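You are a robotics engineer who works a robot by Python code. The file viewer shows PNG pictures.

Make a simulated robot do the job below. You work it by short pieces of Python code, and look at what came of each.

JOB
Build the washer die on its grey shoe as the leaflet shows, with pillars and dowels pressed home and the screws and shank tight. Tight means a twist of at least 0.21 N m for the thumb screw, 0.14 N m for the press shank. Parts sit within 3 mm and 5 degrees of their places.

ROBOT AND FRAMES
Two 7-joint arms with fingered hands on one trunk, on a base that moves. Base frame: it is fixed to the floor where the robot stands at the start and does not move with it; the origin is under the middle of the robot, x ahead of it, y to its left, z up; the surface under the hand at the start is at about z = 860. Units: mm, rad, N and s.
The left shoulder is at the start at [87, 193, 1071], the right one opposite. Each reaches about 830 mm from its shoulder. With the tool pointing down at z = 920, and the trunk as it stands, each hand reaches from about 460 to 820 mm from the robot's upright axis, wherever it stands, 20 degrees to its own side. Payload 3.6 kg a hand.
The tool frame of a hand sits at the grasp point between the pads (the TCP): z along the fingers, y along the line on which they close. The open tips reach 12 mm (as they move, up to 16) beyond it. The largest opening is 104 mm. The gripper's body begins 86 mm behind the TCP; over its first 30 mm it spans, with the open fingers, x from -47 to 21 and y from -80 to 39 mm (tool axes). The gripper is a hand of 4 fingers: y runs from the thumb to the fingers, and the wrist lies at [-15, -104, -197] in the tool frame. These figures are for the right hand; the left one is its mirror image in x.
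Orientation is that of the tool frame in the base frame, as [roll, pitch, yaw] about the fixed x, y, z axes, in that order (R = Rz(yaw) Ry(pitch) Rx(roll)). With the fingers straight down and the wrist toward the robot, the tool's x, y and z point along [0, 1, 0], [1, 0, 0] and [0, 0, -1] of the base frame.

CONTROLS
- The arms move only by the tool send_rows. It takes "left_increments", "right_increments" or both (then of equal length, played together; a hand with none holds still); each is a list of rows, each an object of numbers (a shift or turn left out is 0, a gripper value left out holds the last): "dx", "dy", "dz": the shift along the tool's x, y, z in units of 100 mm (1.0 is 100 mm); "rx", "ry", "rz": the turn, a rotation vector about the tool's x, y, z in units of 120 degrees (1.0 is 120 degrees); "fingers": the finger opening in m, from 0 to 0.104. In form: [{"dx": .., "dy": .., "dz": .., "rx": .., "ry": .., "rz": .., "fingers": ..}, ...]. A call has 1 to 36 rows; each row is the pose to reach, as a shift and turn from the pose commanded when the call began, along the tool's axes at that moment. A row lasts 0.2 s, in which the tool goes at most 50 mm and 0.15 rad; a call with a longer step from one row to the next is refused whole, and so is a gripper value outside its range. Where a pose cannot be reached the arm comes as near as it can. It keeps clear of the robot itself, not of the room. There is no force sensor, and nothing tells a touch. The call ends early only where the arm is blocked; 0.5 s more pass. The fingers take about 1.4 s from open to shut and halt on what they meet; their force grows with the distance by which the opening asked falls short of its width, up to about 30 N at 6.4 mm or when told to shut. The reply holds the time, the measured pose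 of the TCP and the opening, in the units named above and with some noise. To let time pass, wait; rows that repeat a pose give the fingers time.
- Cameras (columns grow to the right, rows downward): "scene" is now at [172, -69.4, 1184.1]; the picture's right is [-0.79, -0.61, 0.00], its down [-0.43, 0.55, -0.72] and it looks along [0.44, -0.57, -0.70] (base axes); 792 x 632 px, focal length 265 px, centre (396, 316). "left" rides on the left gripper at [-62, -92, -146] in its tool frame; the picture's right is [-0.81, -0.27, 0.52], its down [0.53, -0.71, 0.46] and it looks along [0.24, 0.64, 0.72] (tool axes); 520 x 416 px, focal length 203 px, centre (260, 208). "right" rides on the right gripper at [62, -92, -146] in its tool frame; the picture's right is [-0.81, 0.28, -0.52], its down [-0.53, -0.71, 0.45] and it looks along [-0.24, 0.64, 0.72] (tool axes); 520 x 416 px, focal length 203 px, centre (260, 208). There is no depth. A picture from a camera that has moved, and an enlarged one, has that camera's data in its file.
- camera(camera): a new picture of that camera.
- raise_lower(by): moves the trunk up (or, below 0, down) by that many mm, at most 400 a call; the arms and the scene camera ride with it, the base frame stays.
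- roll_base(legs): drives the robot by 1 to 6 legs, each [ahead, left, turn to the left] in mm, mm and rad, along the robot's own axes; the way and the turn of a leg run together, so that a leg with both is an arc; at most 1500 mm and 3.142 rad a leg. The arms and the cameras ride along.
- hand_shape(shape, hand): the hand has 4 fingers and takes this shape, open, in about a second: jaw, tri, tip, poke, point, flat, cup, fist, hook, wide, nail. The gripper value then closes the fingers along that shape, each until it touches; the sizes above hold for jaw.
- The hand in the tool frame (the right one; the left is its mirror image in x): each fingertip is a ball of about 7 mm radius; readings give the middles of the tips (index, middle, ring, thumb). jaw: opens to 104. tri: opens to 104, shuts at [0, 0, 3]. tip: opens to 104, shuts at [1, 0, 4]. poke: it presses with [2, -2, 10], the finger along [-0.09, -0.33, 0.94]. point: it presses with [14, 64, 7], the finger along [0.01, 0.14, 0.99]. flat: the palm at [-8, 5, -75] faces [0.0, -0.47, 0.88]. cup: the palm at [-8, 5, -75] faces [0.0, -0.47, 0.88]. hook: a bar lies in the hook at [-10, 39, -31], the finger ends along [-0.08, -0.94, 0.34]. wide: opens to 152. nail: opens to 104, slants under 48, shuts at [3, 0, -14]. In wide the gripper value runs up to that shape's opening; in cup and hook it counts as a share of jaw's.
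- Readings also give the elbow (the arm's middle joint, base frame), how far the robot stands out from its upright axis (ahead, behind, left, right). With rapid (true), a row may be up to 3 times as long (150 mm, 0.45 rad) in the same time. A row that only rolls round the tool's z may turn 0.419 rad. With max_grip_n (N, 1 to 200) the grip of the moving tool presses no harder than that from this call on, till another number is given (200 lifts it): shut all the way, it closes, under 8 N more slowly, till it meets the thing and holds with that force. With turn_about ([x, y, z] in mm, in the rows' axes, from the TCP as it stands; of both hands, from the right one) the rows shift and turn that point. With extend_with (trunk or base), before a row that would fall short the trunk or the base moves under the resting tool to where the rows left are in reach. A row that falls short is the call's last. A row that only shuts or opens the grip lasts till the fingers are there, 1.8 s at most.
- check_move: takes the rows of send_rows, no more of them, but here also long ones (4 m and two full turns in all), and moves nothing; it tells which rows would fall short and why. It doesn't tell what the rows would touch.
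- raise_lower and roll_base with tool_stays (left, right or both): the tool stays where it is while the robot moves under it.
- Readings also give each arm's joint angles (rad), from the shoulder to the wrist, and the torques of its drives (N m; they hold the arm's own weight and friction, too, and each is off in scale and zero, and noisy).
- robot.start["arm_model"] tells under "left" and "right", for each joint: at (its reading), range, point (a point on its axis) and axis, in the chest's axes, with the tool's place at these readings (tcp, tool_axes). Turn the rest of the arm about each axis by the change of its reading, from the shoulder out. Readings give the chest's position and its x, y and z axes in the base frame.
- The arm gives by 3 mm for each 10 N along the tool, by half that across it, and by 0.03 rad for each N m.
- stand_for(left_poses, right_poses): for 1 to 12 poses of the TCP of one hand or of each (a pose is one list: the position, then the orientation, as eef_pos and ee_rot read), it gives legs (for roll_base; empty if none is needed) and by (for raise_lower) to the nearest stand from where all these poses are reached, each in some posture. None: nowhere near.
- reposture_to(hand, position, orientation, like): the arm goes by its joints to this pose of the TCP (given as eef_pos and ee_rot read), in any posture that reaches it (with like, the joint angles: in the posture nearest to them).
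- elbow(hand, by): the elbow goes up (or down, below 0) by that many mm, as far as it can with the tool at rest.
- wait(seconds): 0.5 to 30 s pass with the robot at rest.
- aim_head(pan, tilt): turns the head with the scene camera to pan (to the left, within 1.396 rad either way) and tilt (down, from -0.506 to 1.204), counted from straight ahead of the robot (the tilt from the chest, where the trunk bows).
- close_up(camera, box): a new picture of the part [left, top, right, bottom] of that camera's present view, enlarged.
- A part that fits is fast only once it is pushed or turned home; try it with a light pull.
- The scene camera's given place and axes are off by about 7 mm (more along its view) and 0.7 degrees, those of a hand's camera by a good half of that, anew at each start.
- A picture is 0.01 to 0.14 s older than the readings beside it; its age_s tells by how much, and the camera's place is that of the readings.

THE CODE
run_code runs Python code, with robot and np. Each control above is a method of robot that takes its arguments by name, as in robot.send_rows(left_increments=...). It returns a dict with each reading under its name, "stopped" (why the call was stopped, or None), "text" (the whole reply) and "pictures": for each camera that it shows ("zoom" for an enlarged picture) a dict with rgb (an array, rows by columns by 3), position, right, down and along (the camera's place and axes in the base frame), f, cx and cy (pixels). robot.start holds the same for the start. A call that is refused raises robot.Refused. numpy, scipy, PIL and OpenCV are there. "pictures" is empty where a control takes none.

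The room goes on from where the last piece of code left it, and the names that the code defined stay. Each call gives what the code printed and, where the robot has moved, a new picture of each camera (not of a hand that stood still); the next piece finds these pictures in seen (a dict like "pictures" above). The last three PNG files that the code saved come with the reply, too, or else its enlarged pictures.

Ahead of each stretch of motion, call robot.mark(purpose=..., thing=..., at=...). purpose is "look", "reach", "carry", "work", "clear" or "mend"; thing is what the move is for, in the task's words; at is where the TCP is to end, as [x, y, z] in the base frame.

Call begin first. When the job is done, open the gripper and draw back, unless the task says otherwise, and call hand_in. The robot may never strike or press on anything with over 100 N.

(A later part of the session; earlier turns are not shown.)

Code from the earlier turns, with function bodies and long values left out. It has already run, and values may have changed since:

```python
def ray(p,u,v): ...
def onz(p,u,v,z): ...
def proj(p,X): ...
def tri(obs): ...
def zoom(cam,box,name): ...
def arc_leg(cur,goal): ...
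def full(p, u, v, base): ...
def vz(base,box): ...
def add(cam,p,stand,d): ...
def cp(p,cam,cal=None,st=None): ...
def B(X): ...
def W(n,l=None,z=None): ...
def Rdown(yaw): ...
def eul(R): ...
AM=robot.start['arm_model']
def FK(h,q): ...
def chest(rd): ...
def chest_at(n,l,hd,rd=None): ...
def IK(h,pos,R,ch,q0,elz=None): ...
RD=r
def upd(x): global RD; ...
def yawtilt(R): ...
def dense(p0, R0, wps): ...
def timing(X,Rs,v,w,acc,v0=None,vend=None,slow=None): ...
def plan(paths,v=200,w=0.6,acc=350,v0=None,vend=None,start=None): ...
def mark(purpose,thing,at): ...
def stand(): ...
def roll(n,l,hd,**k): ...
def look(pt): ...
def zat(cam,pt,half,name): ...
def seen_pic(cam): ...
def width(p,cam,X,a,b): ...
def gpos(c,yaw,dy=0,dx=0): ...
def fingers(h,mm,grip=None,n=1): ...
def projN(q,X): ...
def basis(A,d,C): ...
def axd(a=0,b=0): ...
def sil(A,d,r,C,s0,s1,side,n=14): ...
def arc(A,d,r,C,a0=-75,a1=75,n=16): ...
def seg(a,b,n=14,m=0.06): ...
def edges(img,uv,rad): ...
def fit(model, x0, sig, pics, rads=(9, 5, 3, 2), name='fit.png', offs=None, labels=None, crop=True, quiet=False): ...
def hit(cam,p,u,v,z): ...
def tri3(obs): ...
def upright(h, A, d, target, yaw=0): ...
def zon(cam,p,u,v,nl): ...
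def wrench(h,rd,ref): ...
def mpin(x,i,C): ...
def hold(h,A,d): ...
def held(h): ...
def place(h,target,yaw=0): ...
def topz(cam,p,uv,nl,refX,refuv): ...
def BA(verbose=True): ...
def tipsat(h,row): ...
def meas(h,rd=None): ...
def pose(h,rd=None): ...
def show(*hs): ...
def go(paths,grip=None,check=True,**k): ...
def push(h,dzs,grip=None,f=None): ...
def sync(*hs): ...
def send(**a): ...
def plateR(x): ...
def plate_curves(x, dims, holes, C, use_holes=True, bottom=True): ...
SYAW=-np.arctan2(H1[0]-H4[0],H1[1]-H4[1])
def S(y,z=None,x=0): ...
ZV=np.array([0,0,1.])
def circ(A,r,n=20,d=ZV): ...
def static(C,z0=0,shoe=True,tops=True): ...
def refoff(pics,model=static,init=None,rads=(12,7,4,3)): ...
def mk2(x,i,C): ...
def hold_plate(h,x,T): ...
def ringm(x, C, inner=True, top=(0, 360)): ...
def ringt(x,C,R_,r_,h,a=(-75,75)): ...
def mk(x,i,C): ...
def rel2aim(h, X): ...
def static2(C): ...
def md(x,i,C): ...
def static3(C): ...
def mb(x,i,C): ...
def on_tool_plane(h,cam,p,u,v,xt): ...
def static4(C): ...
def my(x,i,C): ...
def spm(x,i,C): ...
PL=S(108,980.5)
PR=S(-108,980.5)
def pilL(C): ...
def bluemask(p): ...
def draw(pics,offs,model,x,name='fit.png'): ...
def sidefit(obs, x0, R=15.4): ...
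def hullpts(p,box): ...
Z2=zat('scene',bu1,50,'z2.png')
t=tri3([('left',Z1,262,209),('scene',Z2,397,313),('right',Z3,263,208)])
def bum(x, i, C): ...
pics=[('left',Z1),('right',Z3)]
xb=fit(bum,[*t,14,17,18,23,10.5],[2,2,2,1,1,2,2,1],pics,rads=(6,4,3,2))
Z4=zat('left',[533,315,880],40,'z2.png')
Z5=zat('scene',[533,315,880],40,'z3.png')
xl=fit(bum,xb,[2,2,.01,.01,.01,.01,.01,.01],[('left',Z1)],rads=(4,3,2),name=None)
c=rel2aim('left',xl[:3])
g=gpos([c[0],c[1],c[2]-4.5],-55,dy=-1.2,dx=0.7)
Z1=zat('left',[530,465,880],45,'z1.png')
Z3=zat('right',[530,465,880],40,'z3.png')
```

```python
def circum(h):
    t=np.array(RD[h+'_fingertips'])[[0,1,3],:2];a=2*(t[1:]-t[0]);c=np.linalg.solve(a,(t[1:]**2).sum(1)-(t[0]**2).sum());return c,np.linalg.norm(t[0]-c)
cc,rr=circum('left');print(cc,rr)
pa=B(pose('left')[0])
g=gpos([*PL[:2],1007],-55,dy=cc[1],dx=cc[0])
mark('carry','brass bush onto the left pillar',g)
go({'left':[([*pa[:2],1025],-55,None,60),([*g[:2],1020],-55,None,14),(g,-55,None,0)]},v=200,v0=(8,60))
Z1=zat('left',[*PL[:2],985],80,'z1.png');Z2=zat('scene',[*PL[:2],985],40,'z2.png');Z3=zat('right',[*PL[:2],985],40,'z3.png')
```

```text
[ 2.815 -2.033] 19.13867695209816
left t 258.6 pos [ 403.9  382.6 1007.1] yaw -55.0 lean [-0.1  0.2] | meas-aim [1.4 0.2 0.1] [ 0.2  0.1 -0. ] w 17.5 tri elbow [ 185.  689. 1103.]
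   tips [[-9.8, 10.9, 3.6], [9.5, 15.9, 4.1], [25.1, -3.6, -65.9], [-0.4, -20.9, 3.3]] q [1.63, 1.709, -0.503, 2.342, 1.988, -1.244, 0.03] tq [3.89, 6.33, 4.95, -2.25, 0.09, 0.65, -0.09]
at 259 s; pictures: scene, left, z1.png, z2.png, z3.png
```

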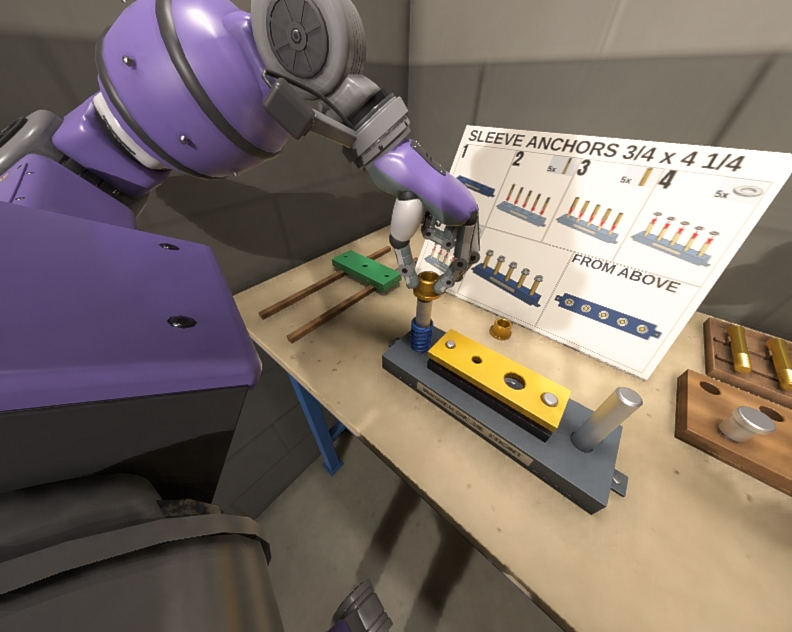

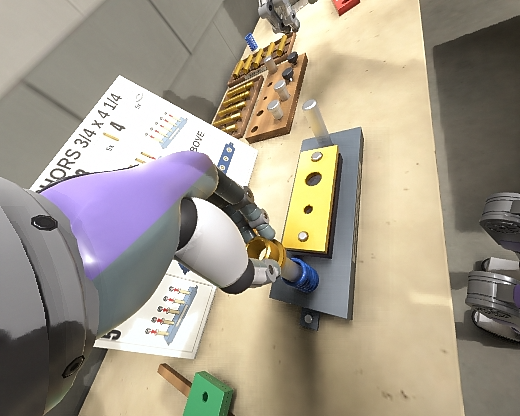

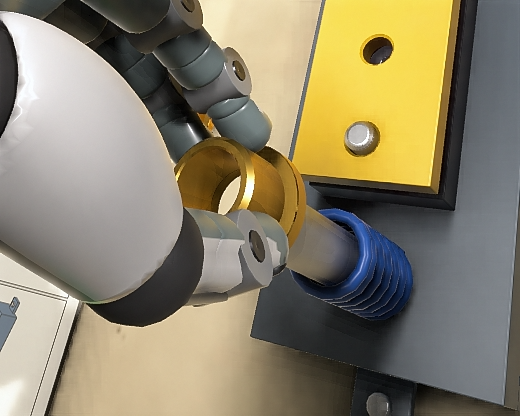

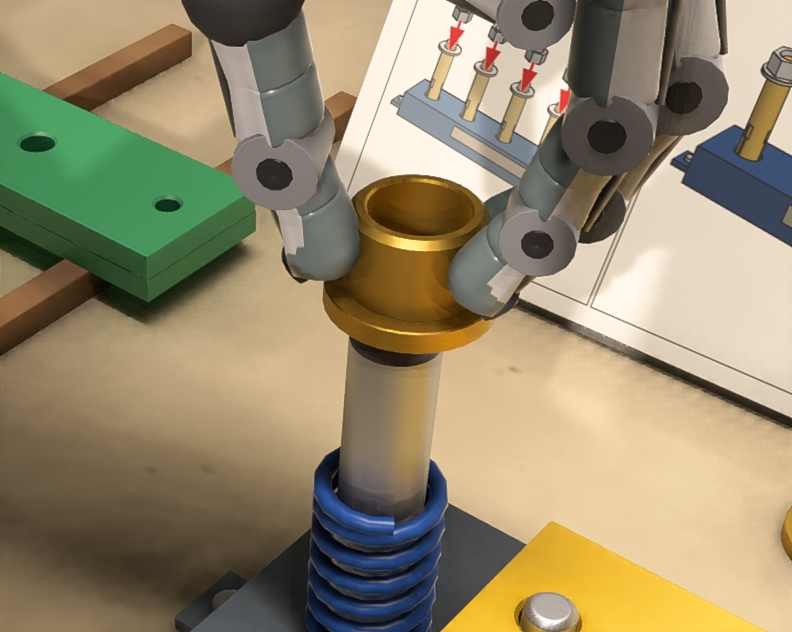

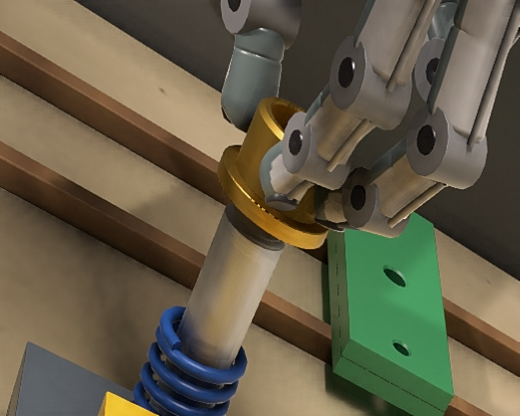

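```python
pics=[('left',Z1),('scene',Z2),('right',Z3)]
def pilref(y,z0=52):
    def m(C):
        A=S(y);return [sil(A,ZV,10,C,z0,84,1,24),sil(A,ZV,10,C,z0,84,-1,24),arc(S(y,978.3),ZV,10,C,-60,60)]
    return m
def yelm(C): return plate_curves([*S(0,925),SYAW,0,0],(155.8,55.2,12),[],C,use_holes=False)
offs=[refoff([pics[0]],lambda C: static(C,z0=50,tops=False)+yelm(C))[0]]+refoff(pics[1:],pilref(108))
def but(x,i,C):
    A=np.array(x[:3]);d=axd(x[3],x[4])
    return [arc(A-d*1,d,13.9,C,100,260,16),arc(A-d*21.8,d,18.1,C,-80,80,22),arc(A-d*17.4,d,18.1,C,-90,90,22),circ(A,10.85,22,d)]
t=tri3([('left',Z1,213,177),('scene',Z2,420,209)])
xb=fit(but,[*t,0,0],[2,2,2,.05,.05],pics,rads=(8,5,3,2),offs=offs)
d=axd(xb[3],xb[4]);print('bottom',xb[:3]-d*21.8,PL)
```

```text
left off [-2.   5.6] inl 70 / 79 sd [0.22 0.2 ]
scene off [ 0.4 -3.9] inl 66 / 66 sd [0.15 0.28]
right off [ 3.5 -3.5] inl 66 / 66 sd [0.17 0.27]
tri [ 404.6  384.2 1010.8] [[-1.0, -0.8], [-1.3, 1.1]]
fit [ 405.471  384.202 1009.627   -0.012   -0.035] sd [0.086 0.099 0.062 0.006 0.006] med px 0.55
bottom [405.74  384.966 987.842] [403.567 385.682 980.5  ]
at 259 s; pictures: fit.png
```

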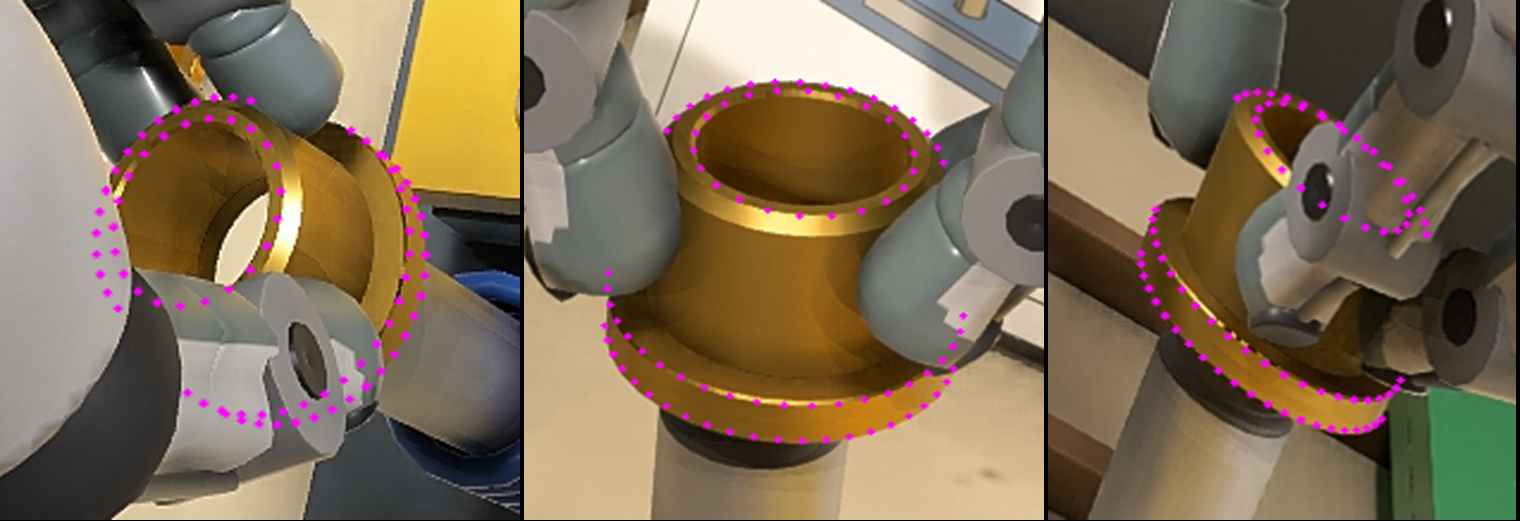

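```python
hold('left',xb[:3]-d*21.8,d)
p1,R1=place('left',[*PL[:2],983.5]);p2,R2=place('left',[*PL[:2],968]);p3,R3=place('left',[*PL[:2],940])
mark('carry','brass bush onto the left pillar',p3)
go({'left':[(p1,R1,None,1),(p2,R2,None,1),(p3,R3,None,0)]},v=55,v0=(20,22),vend=(8,30))
Z2=zat('scene',[*PL[:2],945],45,'z2.png');Z3=zat('right',[*PL[:2],945],40,'z3.png')
```

```text
in tool [ 4.2 -0.2 19.2] [-0.03   0.022 -0.999]
left t 260.7 pos [399.9 384.5 961.1] yaw -55.0 lean [-0.5 -2. ] | meas-aim [-0.6  0.7  1.8] [ 0.  -0.2  0. ] w 17.3 tri elbow [ 152.  692. 1123.]
   tips [[-9.8, 10.9, 3.6], [9.0, 17.5, 4.2], [25.1, -3.6, -65.9], [-0.8, -19.7, 3.2]] q [1.597, 1.85, -0.714, 2.409, 1.977, -0.988, -0.087] tq [2.33, 6.82, 4.6, -1.48, 0.02, 0.09, -0.09]
at 261 s; pictures: scene, left, z2.png, z3.png
```

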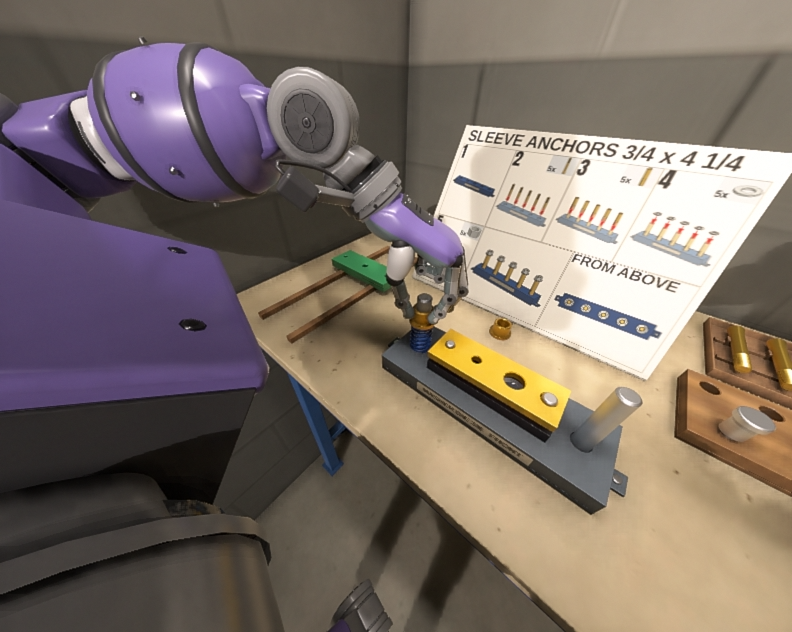

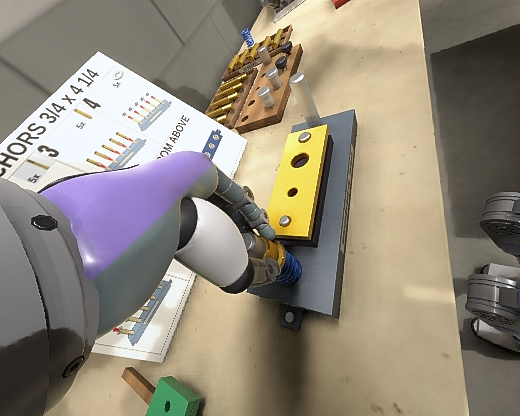

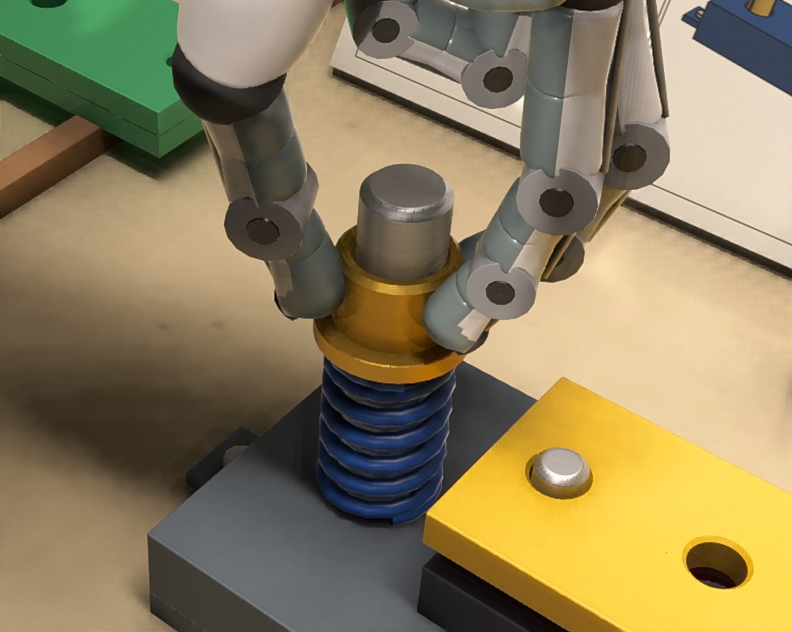

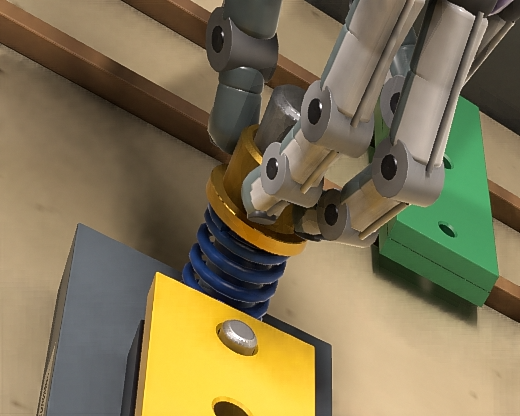

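```python
Zs=zat('left',[779,-462,890],40,'z1.png')
def reach(h,st,pos,yaw,q0=None,dz=0):
    c,Rc=chest_at(*st);ch=(c+[0,0,dz],Rc)
    q0=np.array(RD[h+'_joint angles']) if q0 is None else q0
    q,e,pts=IK(h,W(pos),Rdown(yaw) if np.isscalar(yaw) else yaw,ch,q0)
    rg=np.array(AM[h]['range']);m=np.minimum(q-rg[:,0],rg[:,1]-q)
    print(h,pos,yaw if np.isscalar(yaw) else '','err %.1f'%e,'q',np.round(q,2),'margin %.2f j%d'%(m.min(),m.argmin()+1),'elb',np.round(B(pts[3])),'wr-sh %.0f'%np.linalg.norm(pts[5]-pts[1]));return q
print(AM['right']['range'])
for st in [(20,-80,15),(20,-100,15),(25,-60,10)]:
    print(st)
    reach('right',st,[779,-462,903],-10);reach('right',st,[779,-462,960],-10)
    reach('right',st,[403,170,1033],55);reach('right',st,[403,170,938],55)
    reach('right',st,[438,-468,875],15)
    reach('left',st,[540,314,880],-30);reach('left',st,[403,170,1010],-50);reach('left',st,[403,170,958],-50)
```

```text
[[-1.15192, 2.96706], [-0.40143, 2.56563], [-2.56563, 2.56563], [0.03491, 2.51327], [-2.86234, 2.86234], [-2.00713, 2.00713], [-3.00197, 3.00197]]
(20, -80, 15)
right [779, -462, 903] -10 err 0.0 q [ 2.09  1.09 -1.29  0.92  1.24 -1.09  0.29] margin 0.88 j1 elb [ 386. -453. 1065.] wr-sh 563
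right [779, -462, 960] -10 err 0.0 q [ 2.22  1.05 -1.3   0.87  1.23 -1.2   0.24] margin 0.74 j1 elb [ 393. -445. 1088.] wr-sh 569
right [403, 170, 1033] 55 err 0.0 q [ 2.38  0.15 -1.26  1.84  1.32 -1.5   1.01] margin 0.51 j6 elb [ 452. -184. 1146.] wr-sh 410
right [403, 170, 938] 55 err 0.0 q [ 2.09  0.15 -1.29  1.96  1.04 -1.53  1.03] margin 0.48 j6 elb [ 461. -182. 1055.] wr-sh 383
right [438, -468, 875] 15 err 0.0 q [ 2.21  2.25 -1.58  2.2   1.6  -0.96 -0.07] margin 0.31 j2 elb [  53. -540. 1064.] wr-sh 326
left [540, 314, 880] -30 err 0.0 q [ 1.82  0.97 -1.04  1.53  1.56 -1.18 -0.32] margin 0.82 j6 elb [ 176.  413. 1017.] wr-sh 474
left [403, 170, 1010] -50 err 0.0 q [ 2.02  1.05 -0.9   2.1   1.83 -1.43 -0.04] margin 0.41 j4 elb [ 158.  425. 1063.] wr-sh 349
left [403, 170, 958] -50 err 0.0 q [ 1.88  1.09 -0.92  2.17  1.73 -1.32 -0.07] margin 0.34 j4 elb [ 142.  428. 1041.] wr-sh 332
(20, -100, 15)
right [779, -462, 903] -10 err 0.0 q [ 2.07  1.08 -1.28  0.99  1.21 -1.1   0.36] margin 0.89 j1 elb [ 387. -473. 1063.] wr-sh 556
right [779, -462, 960] -10 err 0.0 q [ 2.21  1.05 -1.29  0.94  1.2  -1.22  0.31] margin 0.76 j1 elb [ 393. -465. 1086.] wr-sh 562
right [403, 170, 1033] 55 err 0.0 q [ 2.39  0.09 -1.27  1.77  1.31 -1.49  1.  ] margin 0.50 j2 elb [ 448. -186. 1148.] wr-sh 425
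right [403, 170, 938] 55 err 0.0 q [ 2.11  0.1  -1.31  1.89  1.03 -1.51  1.03] margin 0.50 j6 elb [ 457. -184. 1059.] wr-sh 400
right [438, -468, 875] 15 err 0.0 q [ 2.2   2.24 -1.58  2.26  1.55 -0.95  0.02] margin 0.25 j4 elb [  56. -561. 1064.] wr-sh 309
left [540, 314, 880] -30 err 0.0 q [ 1.82  0.97 -1.03  1.47  1.59 -1.2  -0.39] margin 0.81 j6 elb [ 174.  394. 1019.] wr-sh 485
left [403, 170, 1010] -50 err 0.0 q [ 2.    1.08 -0.88  2.07  1.85 -1.44 -0.11] margin 0.44 j4 elb [ 146.  408. 1061.] wr-sh 357
left [403, 170, 958] -50 err 0.0 q [ 1.86  1.13 -0.9   2.14  1.77 -1.33 -0.15] margin 0.37 j4 elb [ 129.  412. 1041.] wr-sh 340
(25, -60, 10)
right [779, -462, 903] -10 err 0.0 q [ 2.12  0.95 -1.33  0.8   1.28 -1.06  0.21] margin 0.76 j4 elb [ 387. -432. 1069.] wr-sh 576
right [779, -462, 960] -10 err 0.0 q [ 2.26  0.91 -1.35  0.73  1.29 -1.17  0.16] margin 0.69 j4 elb [ 393. -423. 1096.] wr-sh 581
right [403, 170, 1033] 55 err 0.0 q [ 2.39  0.11 -1.25  1.85  1.34 -1.47  0.99] margin 0.51 j2 elb [ 444. -187. 1149.] wr-sh 408
right [403, 170, 938] 55 err 0.0 q [ 2.1   0.11 -1.3   1.97  1.05 -1.51  1.01] margin 0.50 j6 elb [ 453. -185. 1056.] wr-sh 381
right [438, -468, 875] 15 err 0.0 q [ 2.16  2.14 -1.56  2.15  1.63 -0.93 -0.1 ] margin 0.37 j4 elb [  53. -534. 1073.] wr-sh 338
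left [540, 314, 880] -30 err 0.0 q [ 1.74  1.12 -0.98  1.67  1.55 -1.16 -0.23] margin 0.84 j4 elb [ 179.  437. 1020.] wr-sh 446
left [403, 170, 1010] -50 err 0.0 q [ 1.99  1.15 -0.84  2.21  1.83 -1.42  0.05] margin 0.31 j4 elb [ 175.  443. 1064.] wr-sh 324
left [403, 170, 958] -50 err 0.0 q [ 1.83  1.21 -0.86  2.28  1.73 -1.3   0.01] margin 0.24 j4 elb [ 156.  447. 1045.] wr-sh 305
at 261 s; pictures: z1.png
```

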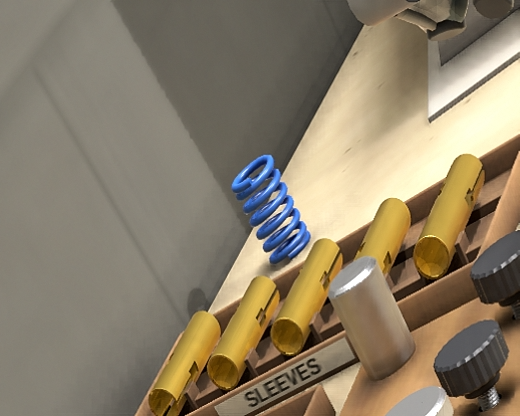

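```python
pa=B(pose('left')[0])
mark('clear','brass bush on the left pillar',[425,430,1035])
fingers('left',44)
go({'left':[([*pa[:2],1025],-55,48,22),([425,430,1035],-60,48,0)]},v=200)
Z2=zat('scene',[*PL[:2],945],45,'z2.png')
mark('reach','second spring',[779,-462,903])
roll(20,-80,15);print(stand());sync()
look([640,-400,880])
Z1=zat('scene',[779,-462,890],60,'z1.png')
robot.camera(camera='scene');
```

```text
left t 262.2 pos [399.5 384.8 960.8] yaw -55.0 lean [-0.5 -1.9] | meas-aim [-1.   1.   1.5] [ 0.1 -0.2  0. ] w 43.6 tri elbow [ 152.  692. 1123.]
   tips [[-8.2, 28.1, 3.2], [7.5, 30.1, 4.0], [24.9, -7.8, -55.3], [-0.3, -30.7, 2.8]] q [1.597, 1.85, -0.714, 2.409, 1.976, -0.99, -0.087] tq [3.05, 5.83, 5.03, -1.85, 0.1, 0.54, -0.08]
left t 263.8 pos [ 425.8  429.2 1035.4] yaw -60.0 lean [-0.2  0.1] | meas-aim [ 0.8 -0.8  0.4] [0.1 0.2 0. ] w 47.4 tri elbow [ 184.  686. 1107.]
   tips [[-8.6, 31.3, 4.0], [7.8, 31.7, 4.4], [24.9, -7.8, -55.3], [0.2, -31.4, 3.3]] q [1.625, 1.717, -0.471, 2.117, 2.121, -1.372, -0.255] tq [3.81, 6.26, 5.54, -1.53, 0.09, 0.43, -0.02]
(np.float64(19.3), np.float64(-76.0), np.float64(14.61))
aim left [ 298.7  320.1 1035.2] -30.98 [-0.2   0.01]
aim right [ 495.1  -43.8 1030. ] 94.69 [0.15 0.07]
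at 269 s; pictures: scene, right, left, z2.png, z1.png
```

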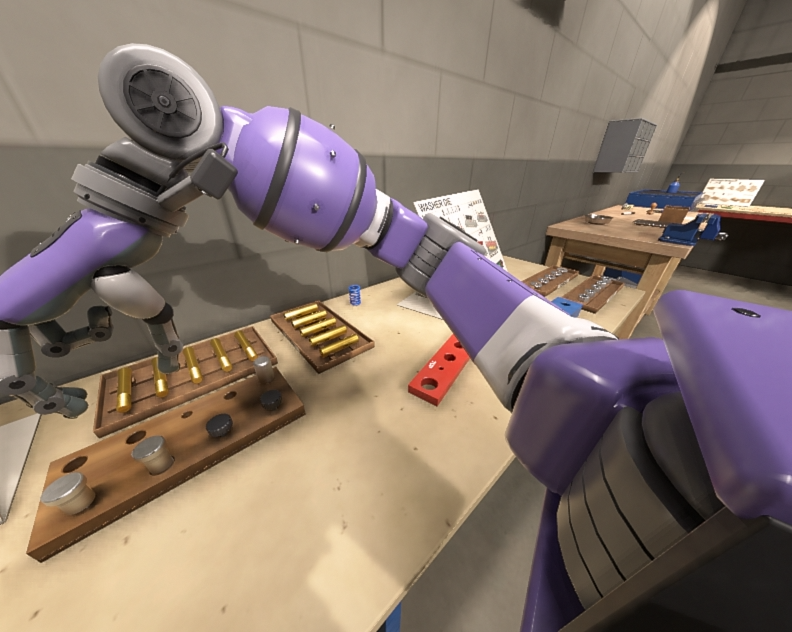

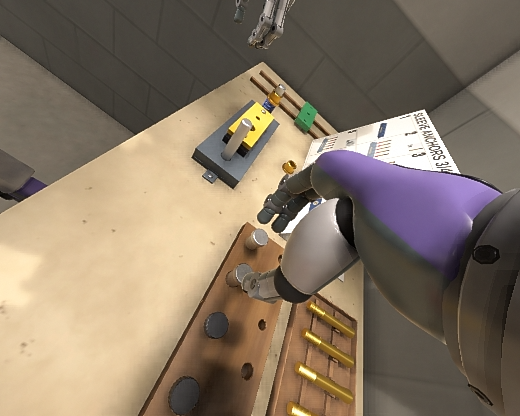

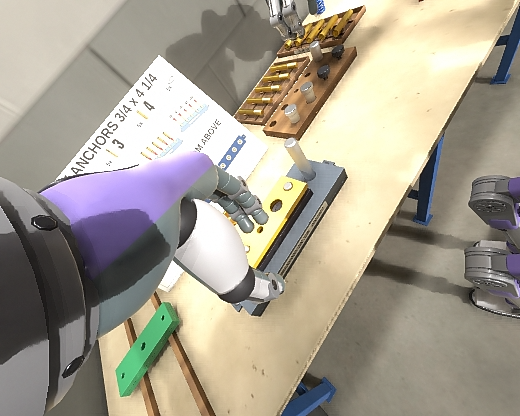

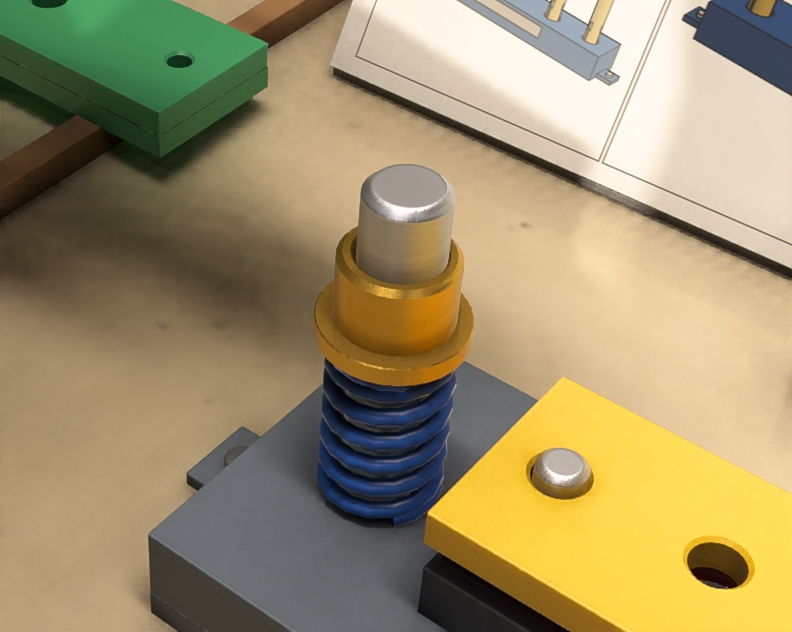

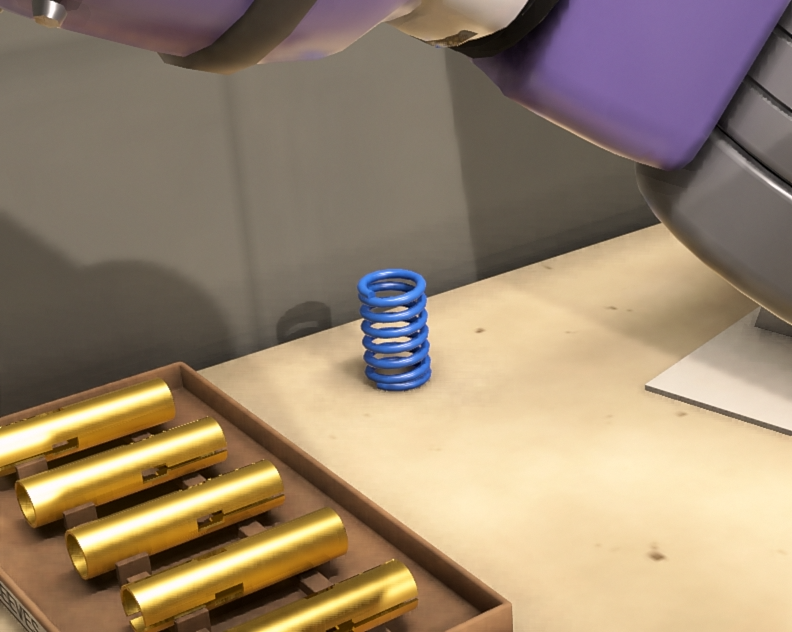

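```python
sp2=tri3([('scene',Z1,392,286),('left',Zs,253,174)]);b_=tri3([('scene',Z1,399,374),('left',Zs,290,243)])
print(hit('scene',Z1,399,374,863))
print('back edge',hit('scene',Z1,500,273,861),hit('scene',Z1,260,352,861))
Zw1=zoom('scene',[300,0,792,392],'z1.png');Zw2=zoom('left',[0,0,300,240],'z2.png')
```

```text
tri [ 770.3 -457.5  908.4] [[0.7, 1.8], [-1.2, -0.9]]
tri [ 767.5 -455.5  866.8] [[-0.1, -0.1], [0.1, 0.1]]
[ 773.805 -459.399  863.   ]
back edge [ 842.436 -568.737  861.   ] [ 840.009 -423.503  861.   ]
at 269 s; pictures: z1.png, z2.png
```

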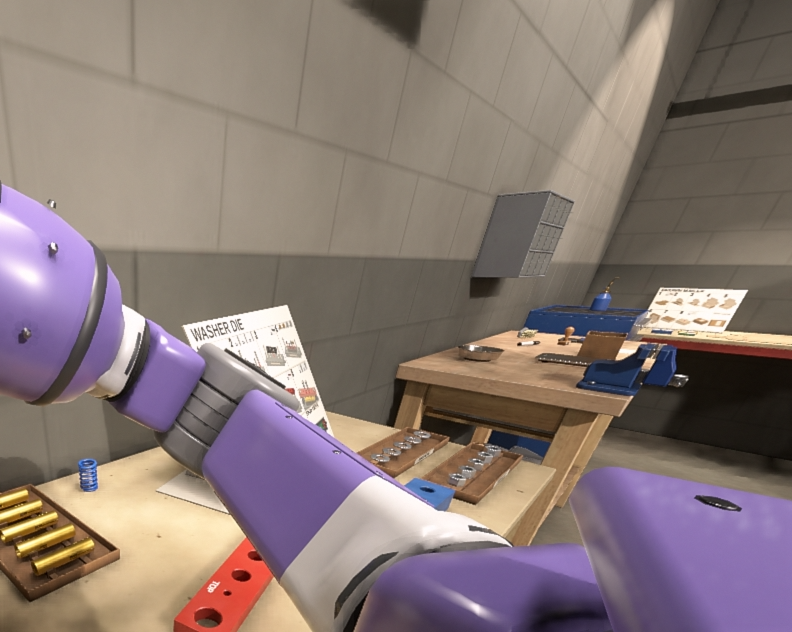

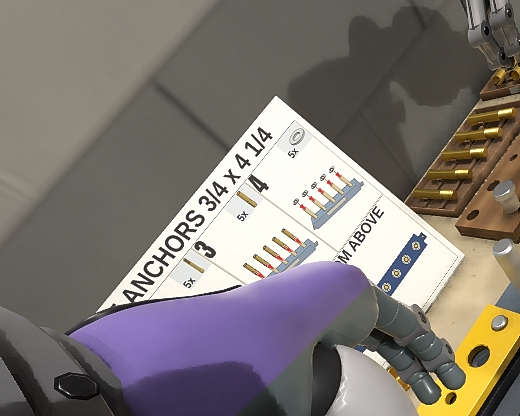

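```python
mark('reach','second spring',[769,-457,903])
go({'right':[([760,-450,990],-18,50,45),([769,-457,934],-20,50,0)]},v=260,w=0.7)
Z1=zat('right',[771,-457,890],70,'z1.png');Z2=zat('scene',[771,-457,900],60,'z2.png')
```

```text
right t 273.8 pos [ 769.9 -457.7  932.9] yaw -20.0 lean [0.1 0.1] | meas-aim [ 0.9 -0.7 -1.1] [ 0.1 -0.1 -0. ] w 49.7 tri elbow [ 383. -453. 1067.]
   tips [[9.1, 31.0, 4.2], [-9.1, 32.3, 3.9], [-24.6, -7.0, -55.1], [-0.7, -32.6, 3.5]] q [2.124, 1.089, -1.218, 1.018, 1.072, -1.25, 0.522] tq [14.51, 1.2, 5.49, 1.16, -0.28, 0.54, 0.08]
at 274 s; pictures: scene, right, z1.png, z2.png
```

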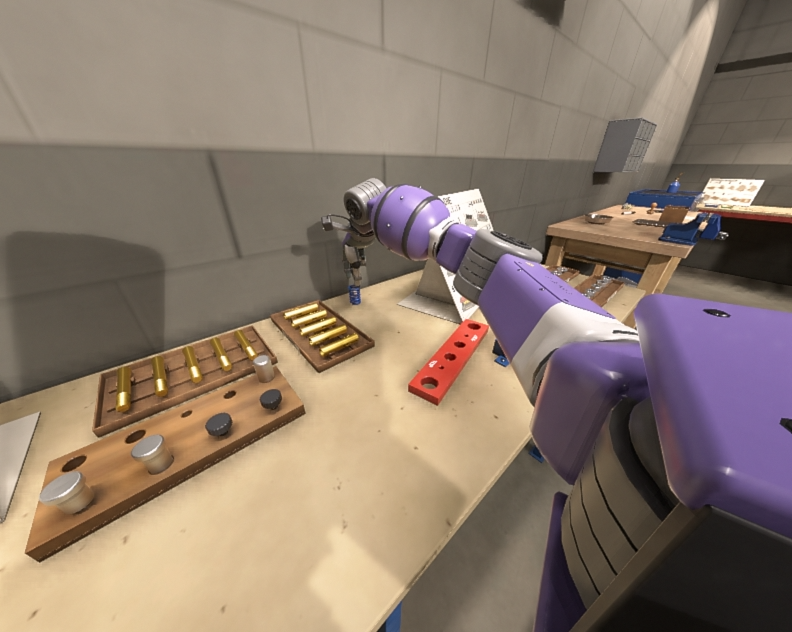

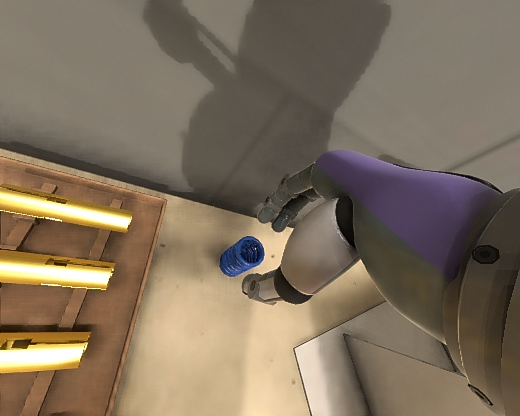

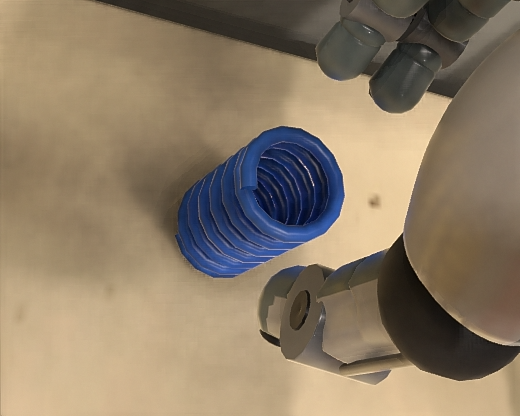

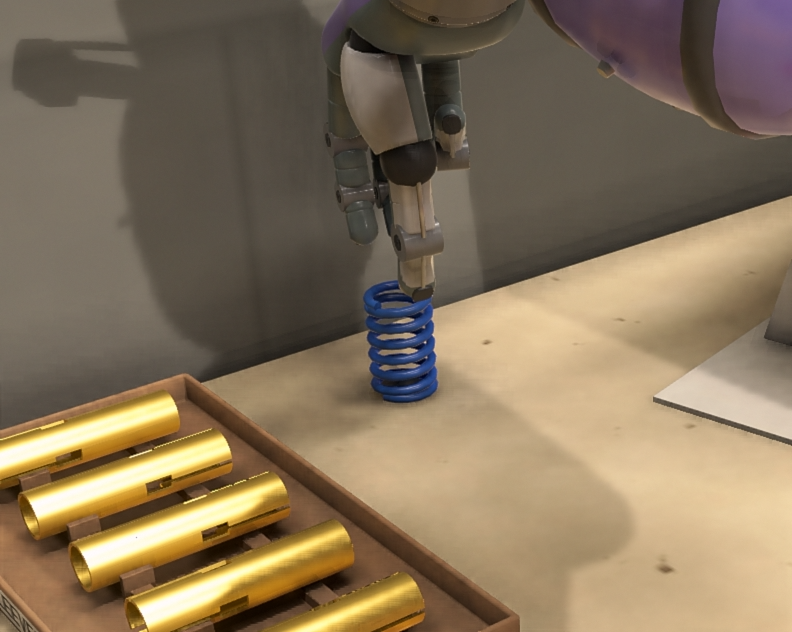

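```python
t=tri3([('right',Z1,289.5,183),('scene',Z2,398,298)]);h_=hit('right',Z1,289.5,183,907);print(h_,hit('right',Z1,222,227,863))
c=rel2aim('right',h_);print(c)
Zr=zat('scene',[438,-468,880],70,'z3.png')
```

```text
tri [ 772.2 -457.   907.8] [[3.4, 1.5], [-2.0, 0.9]]
[ 772.793 -456.49   907.   ] [ 772.621 -457.353  863.   ]
[ 771.859 -455.85   908.092]
at 274 s; pictures: z3.png
```

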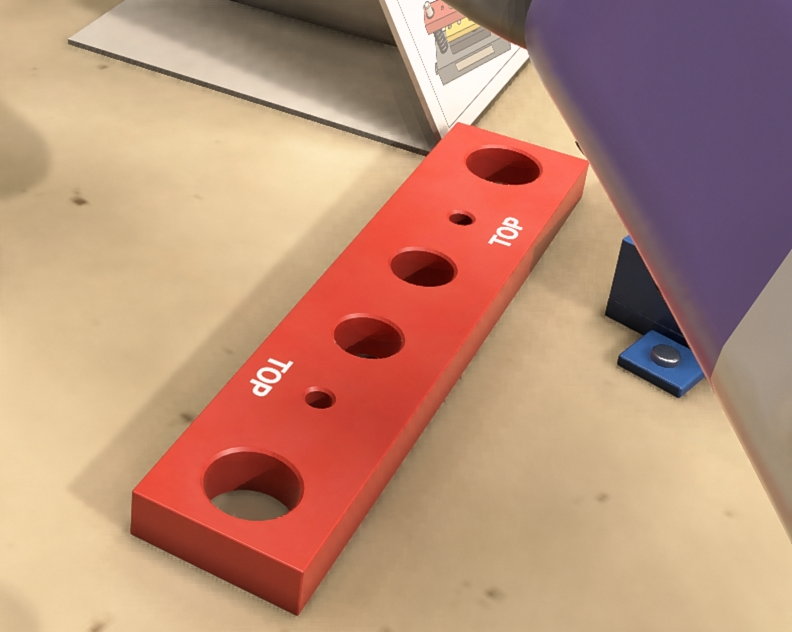

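```python
g=gpos([c[0],c[1],903],-20,dy=-1.0,dx=0)
mark('reach','second spring',g)
go({'right':[(g,-20,46,0)]},v=90)
fingers('right',0,grip=8);print(circum('right'))
Z1=zat('right',[771,-457,890],70,'z1.png')
```

```text
right t 274.8 pos [ 773.1 -456.7  902.8] yaw -19.9 lean [0.1 0.2] | meas-aim [ 0.3 -0.5 -0.2] [ 0.1 -0.1  0.1] w 45.3 tri elbow [ 384. -452. 1055.]
   tips [[8.5, 30.0, 3.8], [-8.6, 29.8, 3.8], [-24.6, -7.0, -55.1], [0.2, -30.7, 3.0]] q [2.054, 1.091, -1.216, 1.018, 1.07, -1.183, 0.545] tq [14.51, 1.37, 5.7, 0.36, -0.28, 0.55, -0.05]
right t 276.5 pos [ 773.5 -456.8  902.7] yaw -19.9 lean [0.1 0.2] | meas-aim [ 0.7 -0.6 -0.3] [ 0.1 -0.1  0.1] w 23.5 tri elbow [ 385. -453. 1054.]
   tips [[8.9, 18.2, 4.0], [-9.3, 19.0, 4.9], [-24.9, -7.1, -59.7], [0.7, -22.5, 2.9]] q [2.054, 1.089, -1.216, 1.012, 1.07, -1.183, 0.543] tq [14.19, 1.96, 5.61, 0.64, -0.24, 0.56, 0.02]
(array([-1.06 , -0.969]), np.float64(21.602507388367407))
at 276 s; pictures: scene, right, z1.png
```

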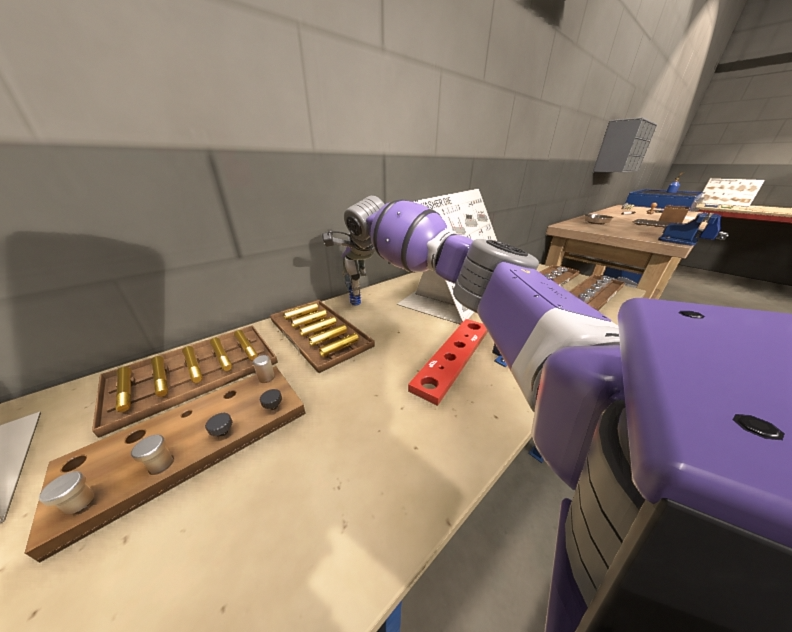

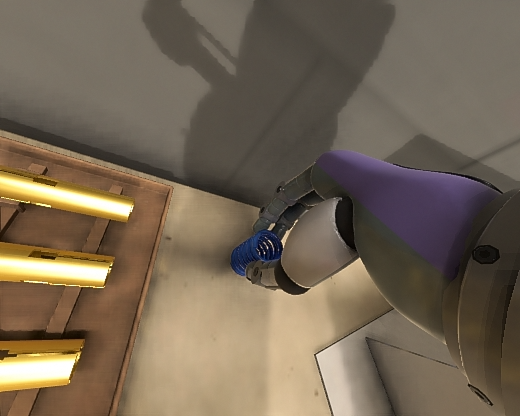

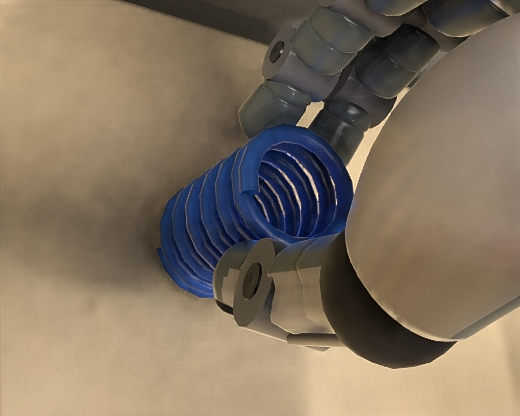

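```python
pa=B(pose('right')[0]);cc,_=circum('right')
g=gpos([*PR[:2],1033],55,dy=cc[1],dx=cc[0])
mark('carry','spring onto the right pillar',g)
go({'right':[([pa[0]-8,pa[1]+3,1010],-20,None,60),([560,-150,1045],20,None,150),([*g[:2],1046],55,None,12),(g,55,None,0)]},v=280,w=0.7,v0=(10,70))
look([440,230,920])
Z1=zat('right',[*PR[:2],990],85,'z1.png');Z2=zat('scene',[*PR[:2],995],50,'z2.png');Z3=zat('left',[*PR[:2],995],40,'z3.png')
```

```text
Traceback (most recent call last):
  File "code133", line 4, in <module>
    go({'right':[([pa[0]-8,pa[1]+3,1010],-20,None,60),([560,-150,1045],20,None,150),([*g[:2],1046],55,None,12),(g,55,None,0)]},v=280,w=0.7,v0=(10,70))
    ~~^^^^^^^^^^^^^^^^^^^^^^^^^^^^^^^^^^^^^^^^^^^^^^^^^^^^^^^^^^^^^^^^^^^^^^^^^^^^^^^^^^^^^^^^^^^^^^^^^^^^^^^^^^^^^^^^^^^^^^^^^^^^^^^^^^^^^^^^^^^^^^^^
  File "code42", line 36, in go
    x=send(**a);show(*paths.keys());return x
  File "code44", line 2, in send
    x=upd(robot.send_rows(**a))
          ~~~~~~~~~~~~~~~^^^^^
Refused: row 5 steps farther than a row can; nothing moved
at 276 s; pictures: scene
```

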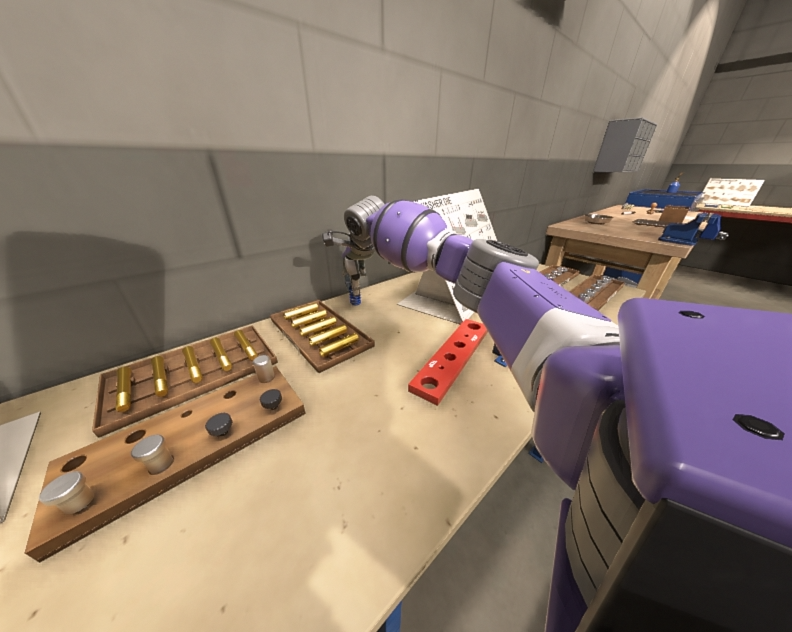

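```python
go({'right':[([pa[0]-8,pa[1]+3,1010],-20,None,60),([560,-150,1045],20,None,150),([*g[:2],1046],55,None,12),(g,55,None,0)]},v=240,w=0.7,v0=(10,70))
look([440,230,920])
Z1=zat('right',[*PR[:2],990],85,'z1.png');Z2=zat('scene',[*PR[:2],995],50,'z2.png');Z3=zat('left',[*PR[:2],995],40,'z3.png')
```

```text
right t 281.1 pos [ 404.3  171.7 1034. ] yaw 55.0 lean [-0.2  0.1] | meas-aim [1.6 0.6 1. ] [ 0.1  0.2 -0. ] w 21.6 tri elbow [ 450. -182. 1142.]
   tips [[8.2, 16.2, 4.4], [-8.1, 19.9, 4.1], [-24.9, -4.0, -64.6], [-0.7, -20.8, 3.4]] q [2.382, 0.15, -1.236, 1.836, 1.325, -1.517, 1.0] tq [14.37, 1.64, 6.89, -1.86, -0.62, 0.51, 0.07]
at 283 s; pictures: scene, right, z1.png, z2.png, z3.png
```

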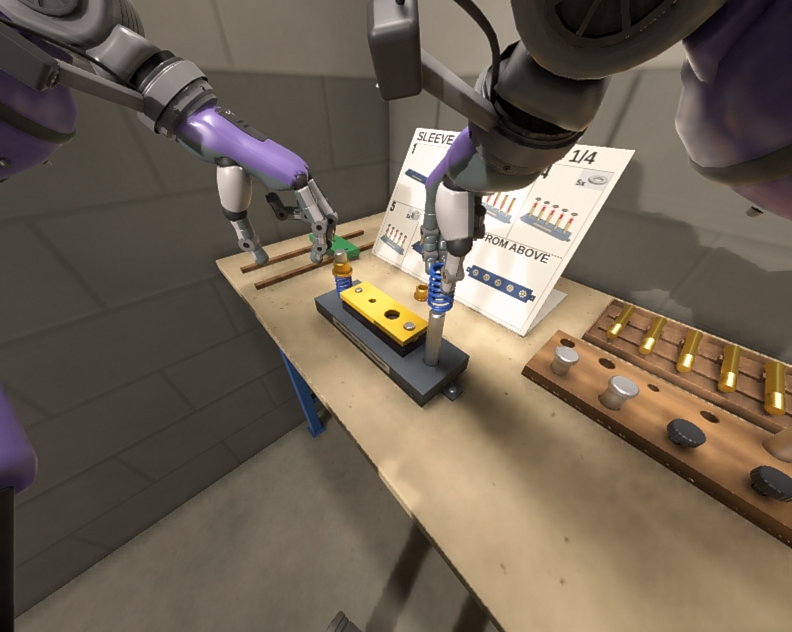

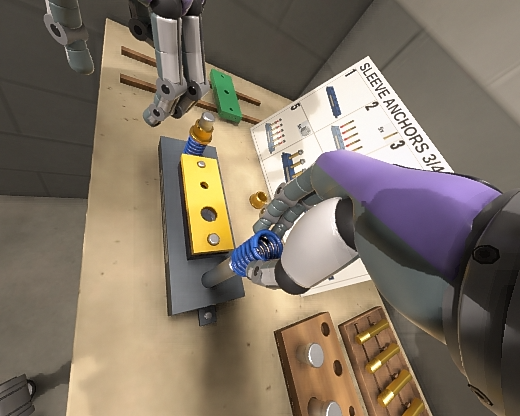

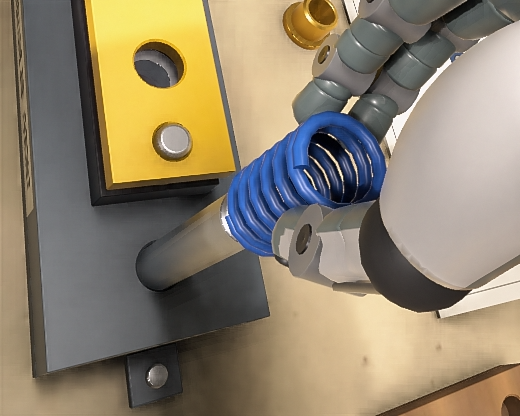

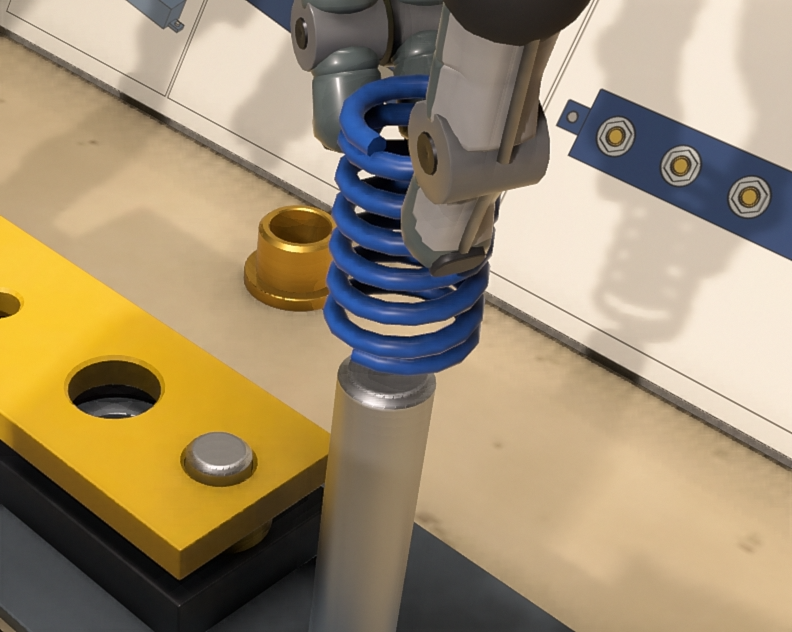

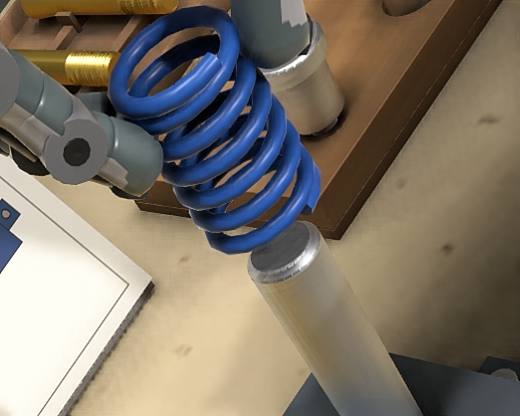

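```python
pics=[('right',Z1),('scene',Z2),('left',Z3)]
def pilR(C):
    A=S(-108);return [sil(A,ZV,10,C,25,86,1,24),sil(A,ZV,10,C,25,86,-1,24),arc(S(-108,978.3),ZV,10,C,-70,70),arc(A,ZV,11.3,C,-80,80)]
offs=[refoff([pics[0]],lambda C: pilR(C)+yelm(C)+static(C,z0=50,tops=False)[4:])[0]]+refoff(pics[1:],pilR)
for (c,p),box in zip(pics,[(220,105,392,262),(315,70,500,380),(100,0,330,262)]): print(c,hullpts(p,box).tolist())
```

```text
right off [ 0.7 -2.1] inl 111 / 140 sd [0.18 0.17]
scene off [ 1.9 -3.8] inl 64 / 66 sd [0.17 0.43]
left off [-4.8 -2.6] inl 50 / 55 sd [0.25 0.35]
right [[385, 172], [380, 190], [378, 195], [377, 196], [270, 255], [261, 255], [255, 253], [245, 248], [243, 246], [232, 234], [230, 230], [226, 220], [226, 217], [228, 191], [230, 185], [232, 180], [234, 176], [235, 175], [240, 171], [309, 117], [312, 115], [315, 114], [325, 111], [333, 111], [338, 112], [350, 116], [358, 121], [361, 123], [369, 131], [373, 136], [375, 139], [377, 143], [383, 156], [384, 161], [385, 167]]
scene [[484, 282], [479, 316], [472, 343], [471, 346], [467, 352], [460, 359], [442, 368], [437, 370], [425, 372], [418, 373], [410, 374], [405, 374], [395, 373], [380, 371], [376, 370], [373, 369], [356, 362], [354, 361], [351, 358], [331, 329], [326, 319], [324, 313], [324, 308], [332, 209], [338, 135], [340, 114], [344, 102], [345, 100], [350, 95], [359, 88], [363, 85], [367, 83], [376, 80], [391, 77], [398, 76], [412, 75], [426, 75], [428, 77], [484, 281]]
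left [[319, 192], [317, 198], [313, 207], [311, 209], [272, 239], [269, 241], [267, 242], [262, 244], [249, 249], [246, 250], [235, 251], [227, 251], [224, 250], [220, 246], [116, 107], [115, 105], [113, 100], [110, 87], [110, 86], [111, 78], [112, 73], [122, 52], [126, 47], [133, 39], [142, 30], [152, 22], [162, 17], [184, 11], [194, 9], [220, 13], [230, 18], [235, 23], [298, 134], [318, 170], [319, 177]]
at 283 s; pictures: none, as the robot has not moved
```

```python
xs_=sidefit([(0,240,170.5),(0,309,116.5),(1,323.5,308),(1,331.5,209),(1,339.5,114),(1,487,275),(1,481,316),(2,219.5,246.5),(2,115.5,107.5),(2,236,23),(2,299,134),(2,319,170)],[403,170,992],R=15.1)
x=[xs_[0]+xs_[2]*46,xs_[1]+xs_[3]*46,1038,xs_[2],xs_[3],xs_[4],46]
draw(pics,offs,spm,x);print(PR)
```

```text
[402.31  167.659   0.009   0.035  14.998] [ 0.32  0.21  0.12 -0.   -0.17  0.19  0.21 -0.6   0.11  0.21 -0.19 -0.43] [0.156 0.105 0.006 0.004 0.066]
[403.045 169.682 980.5  ]
at 283 s; pictures: fit.png
```

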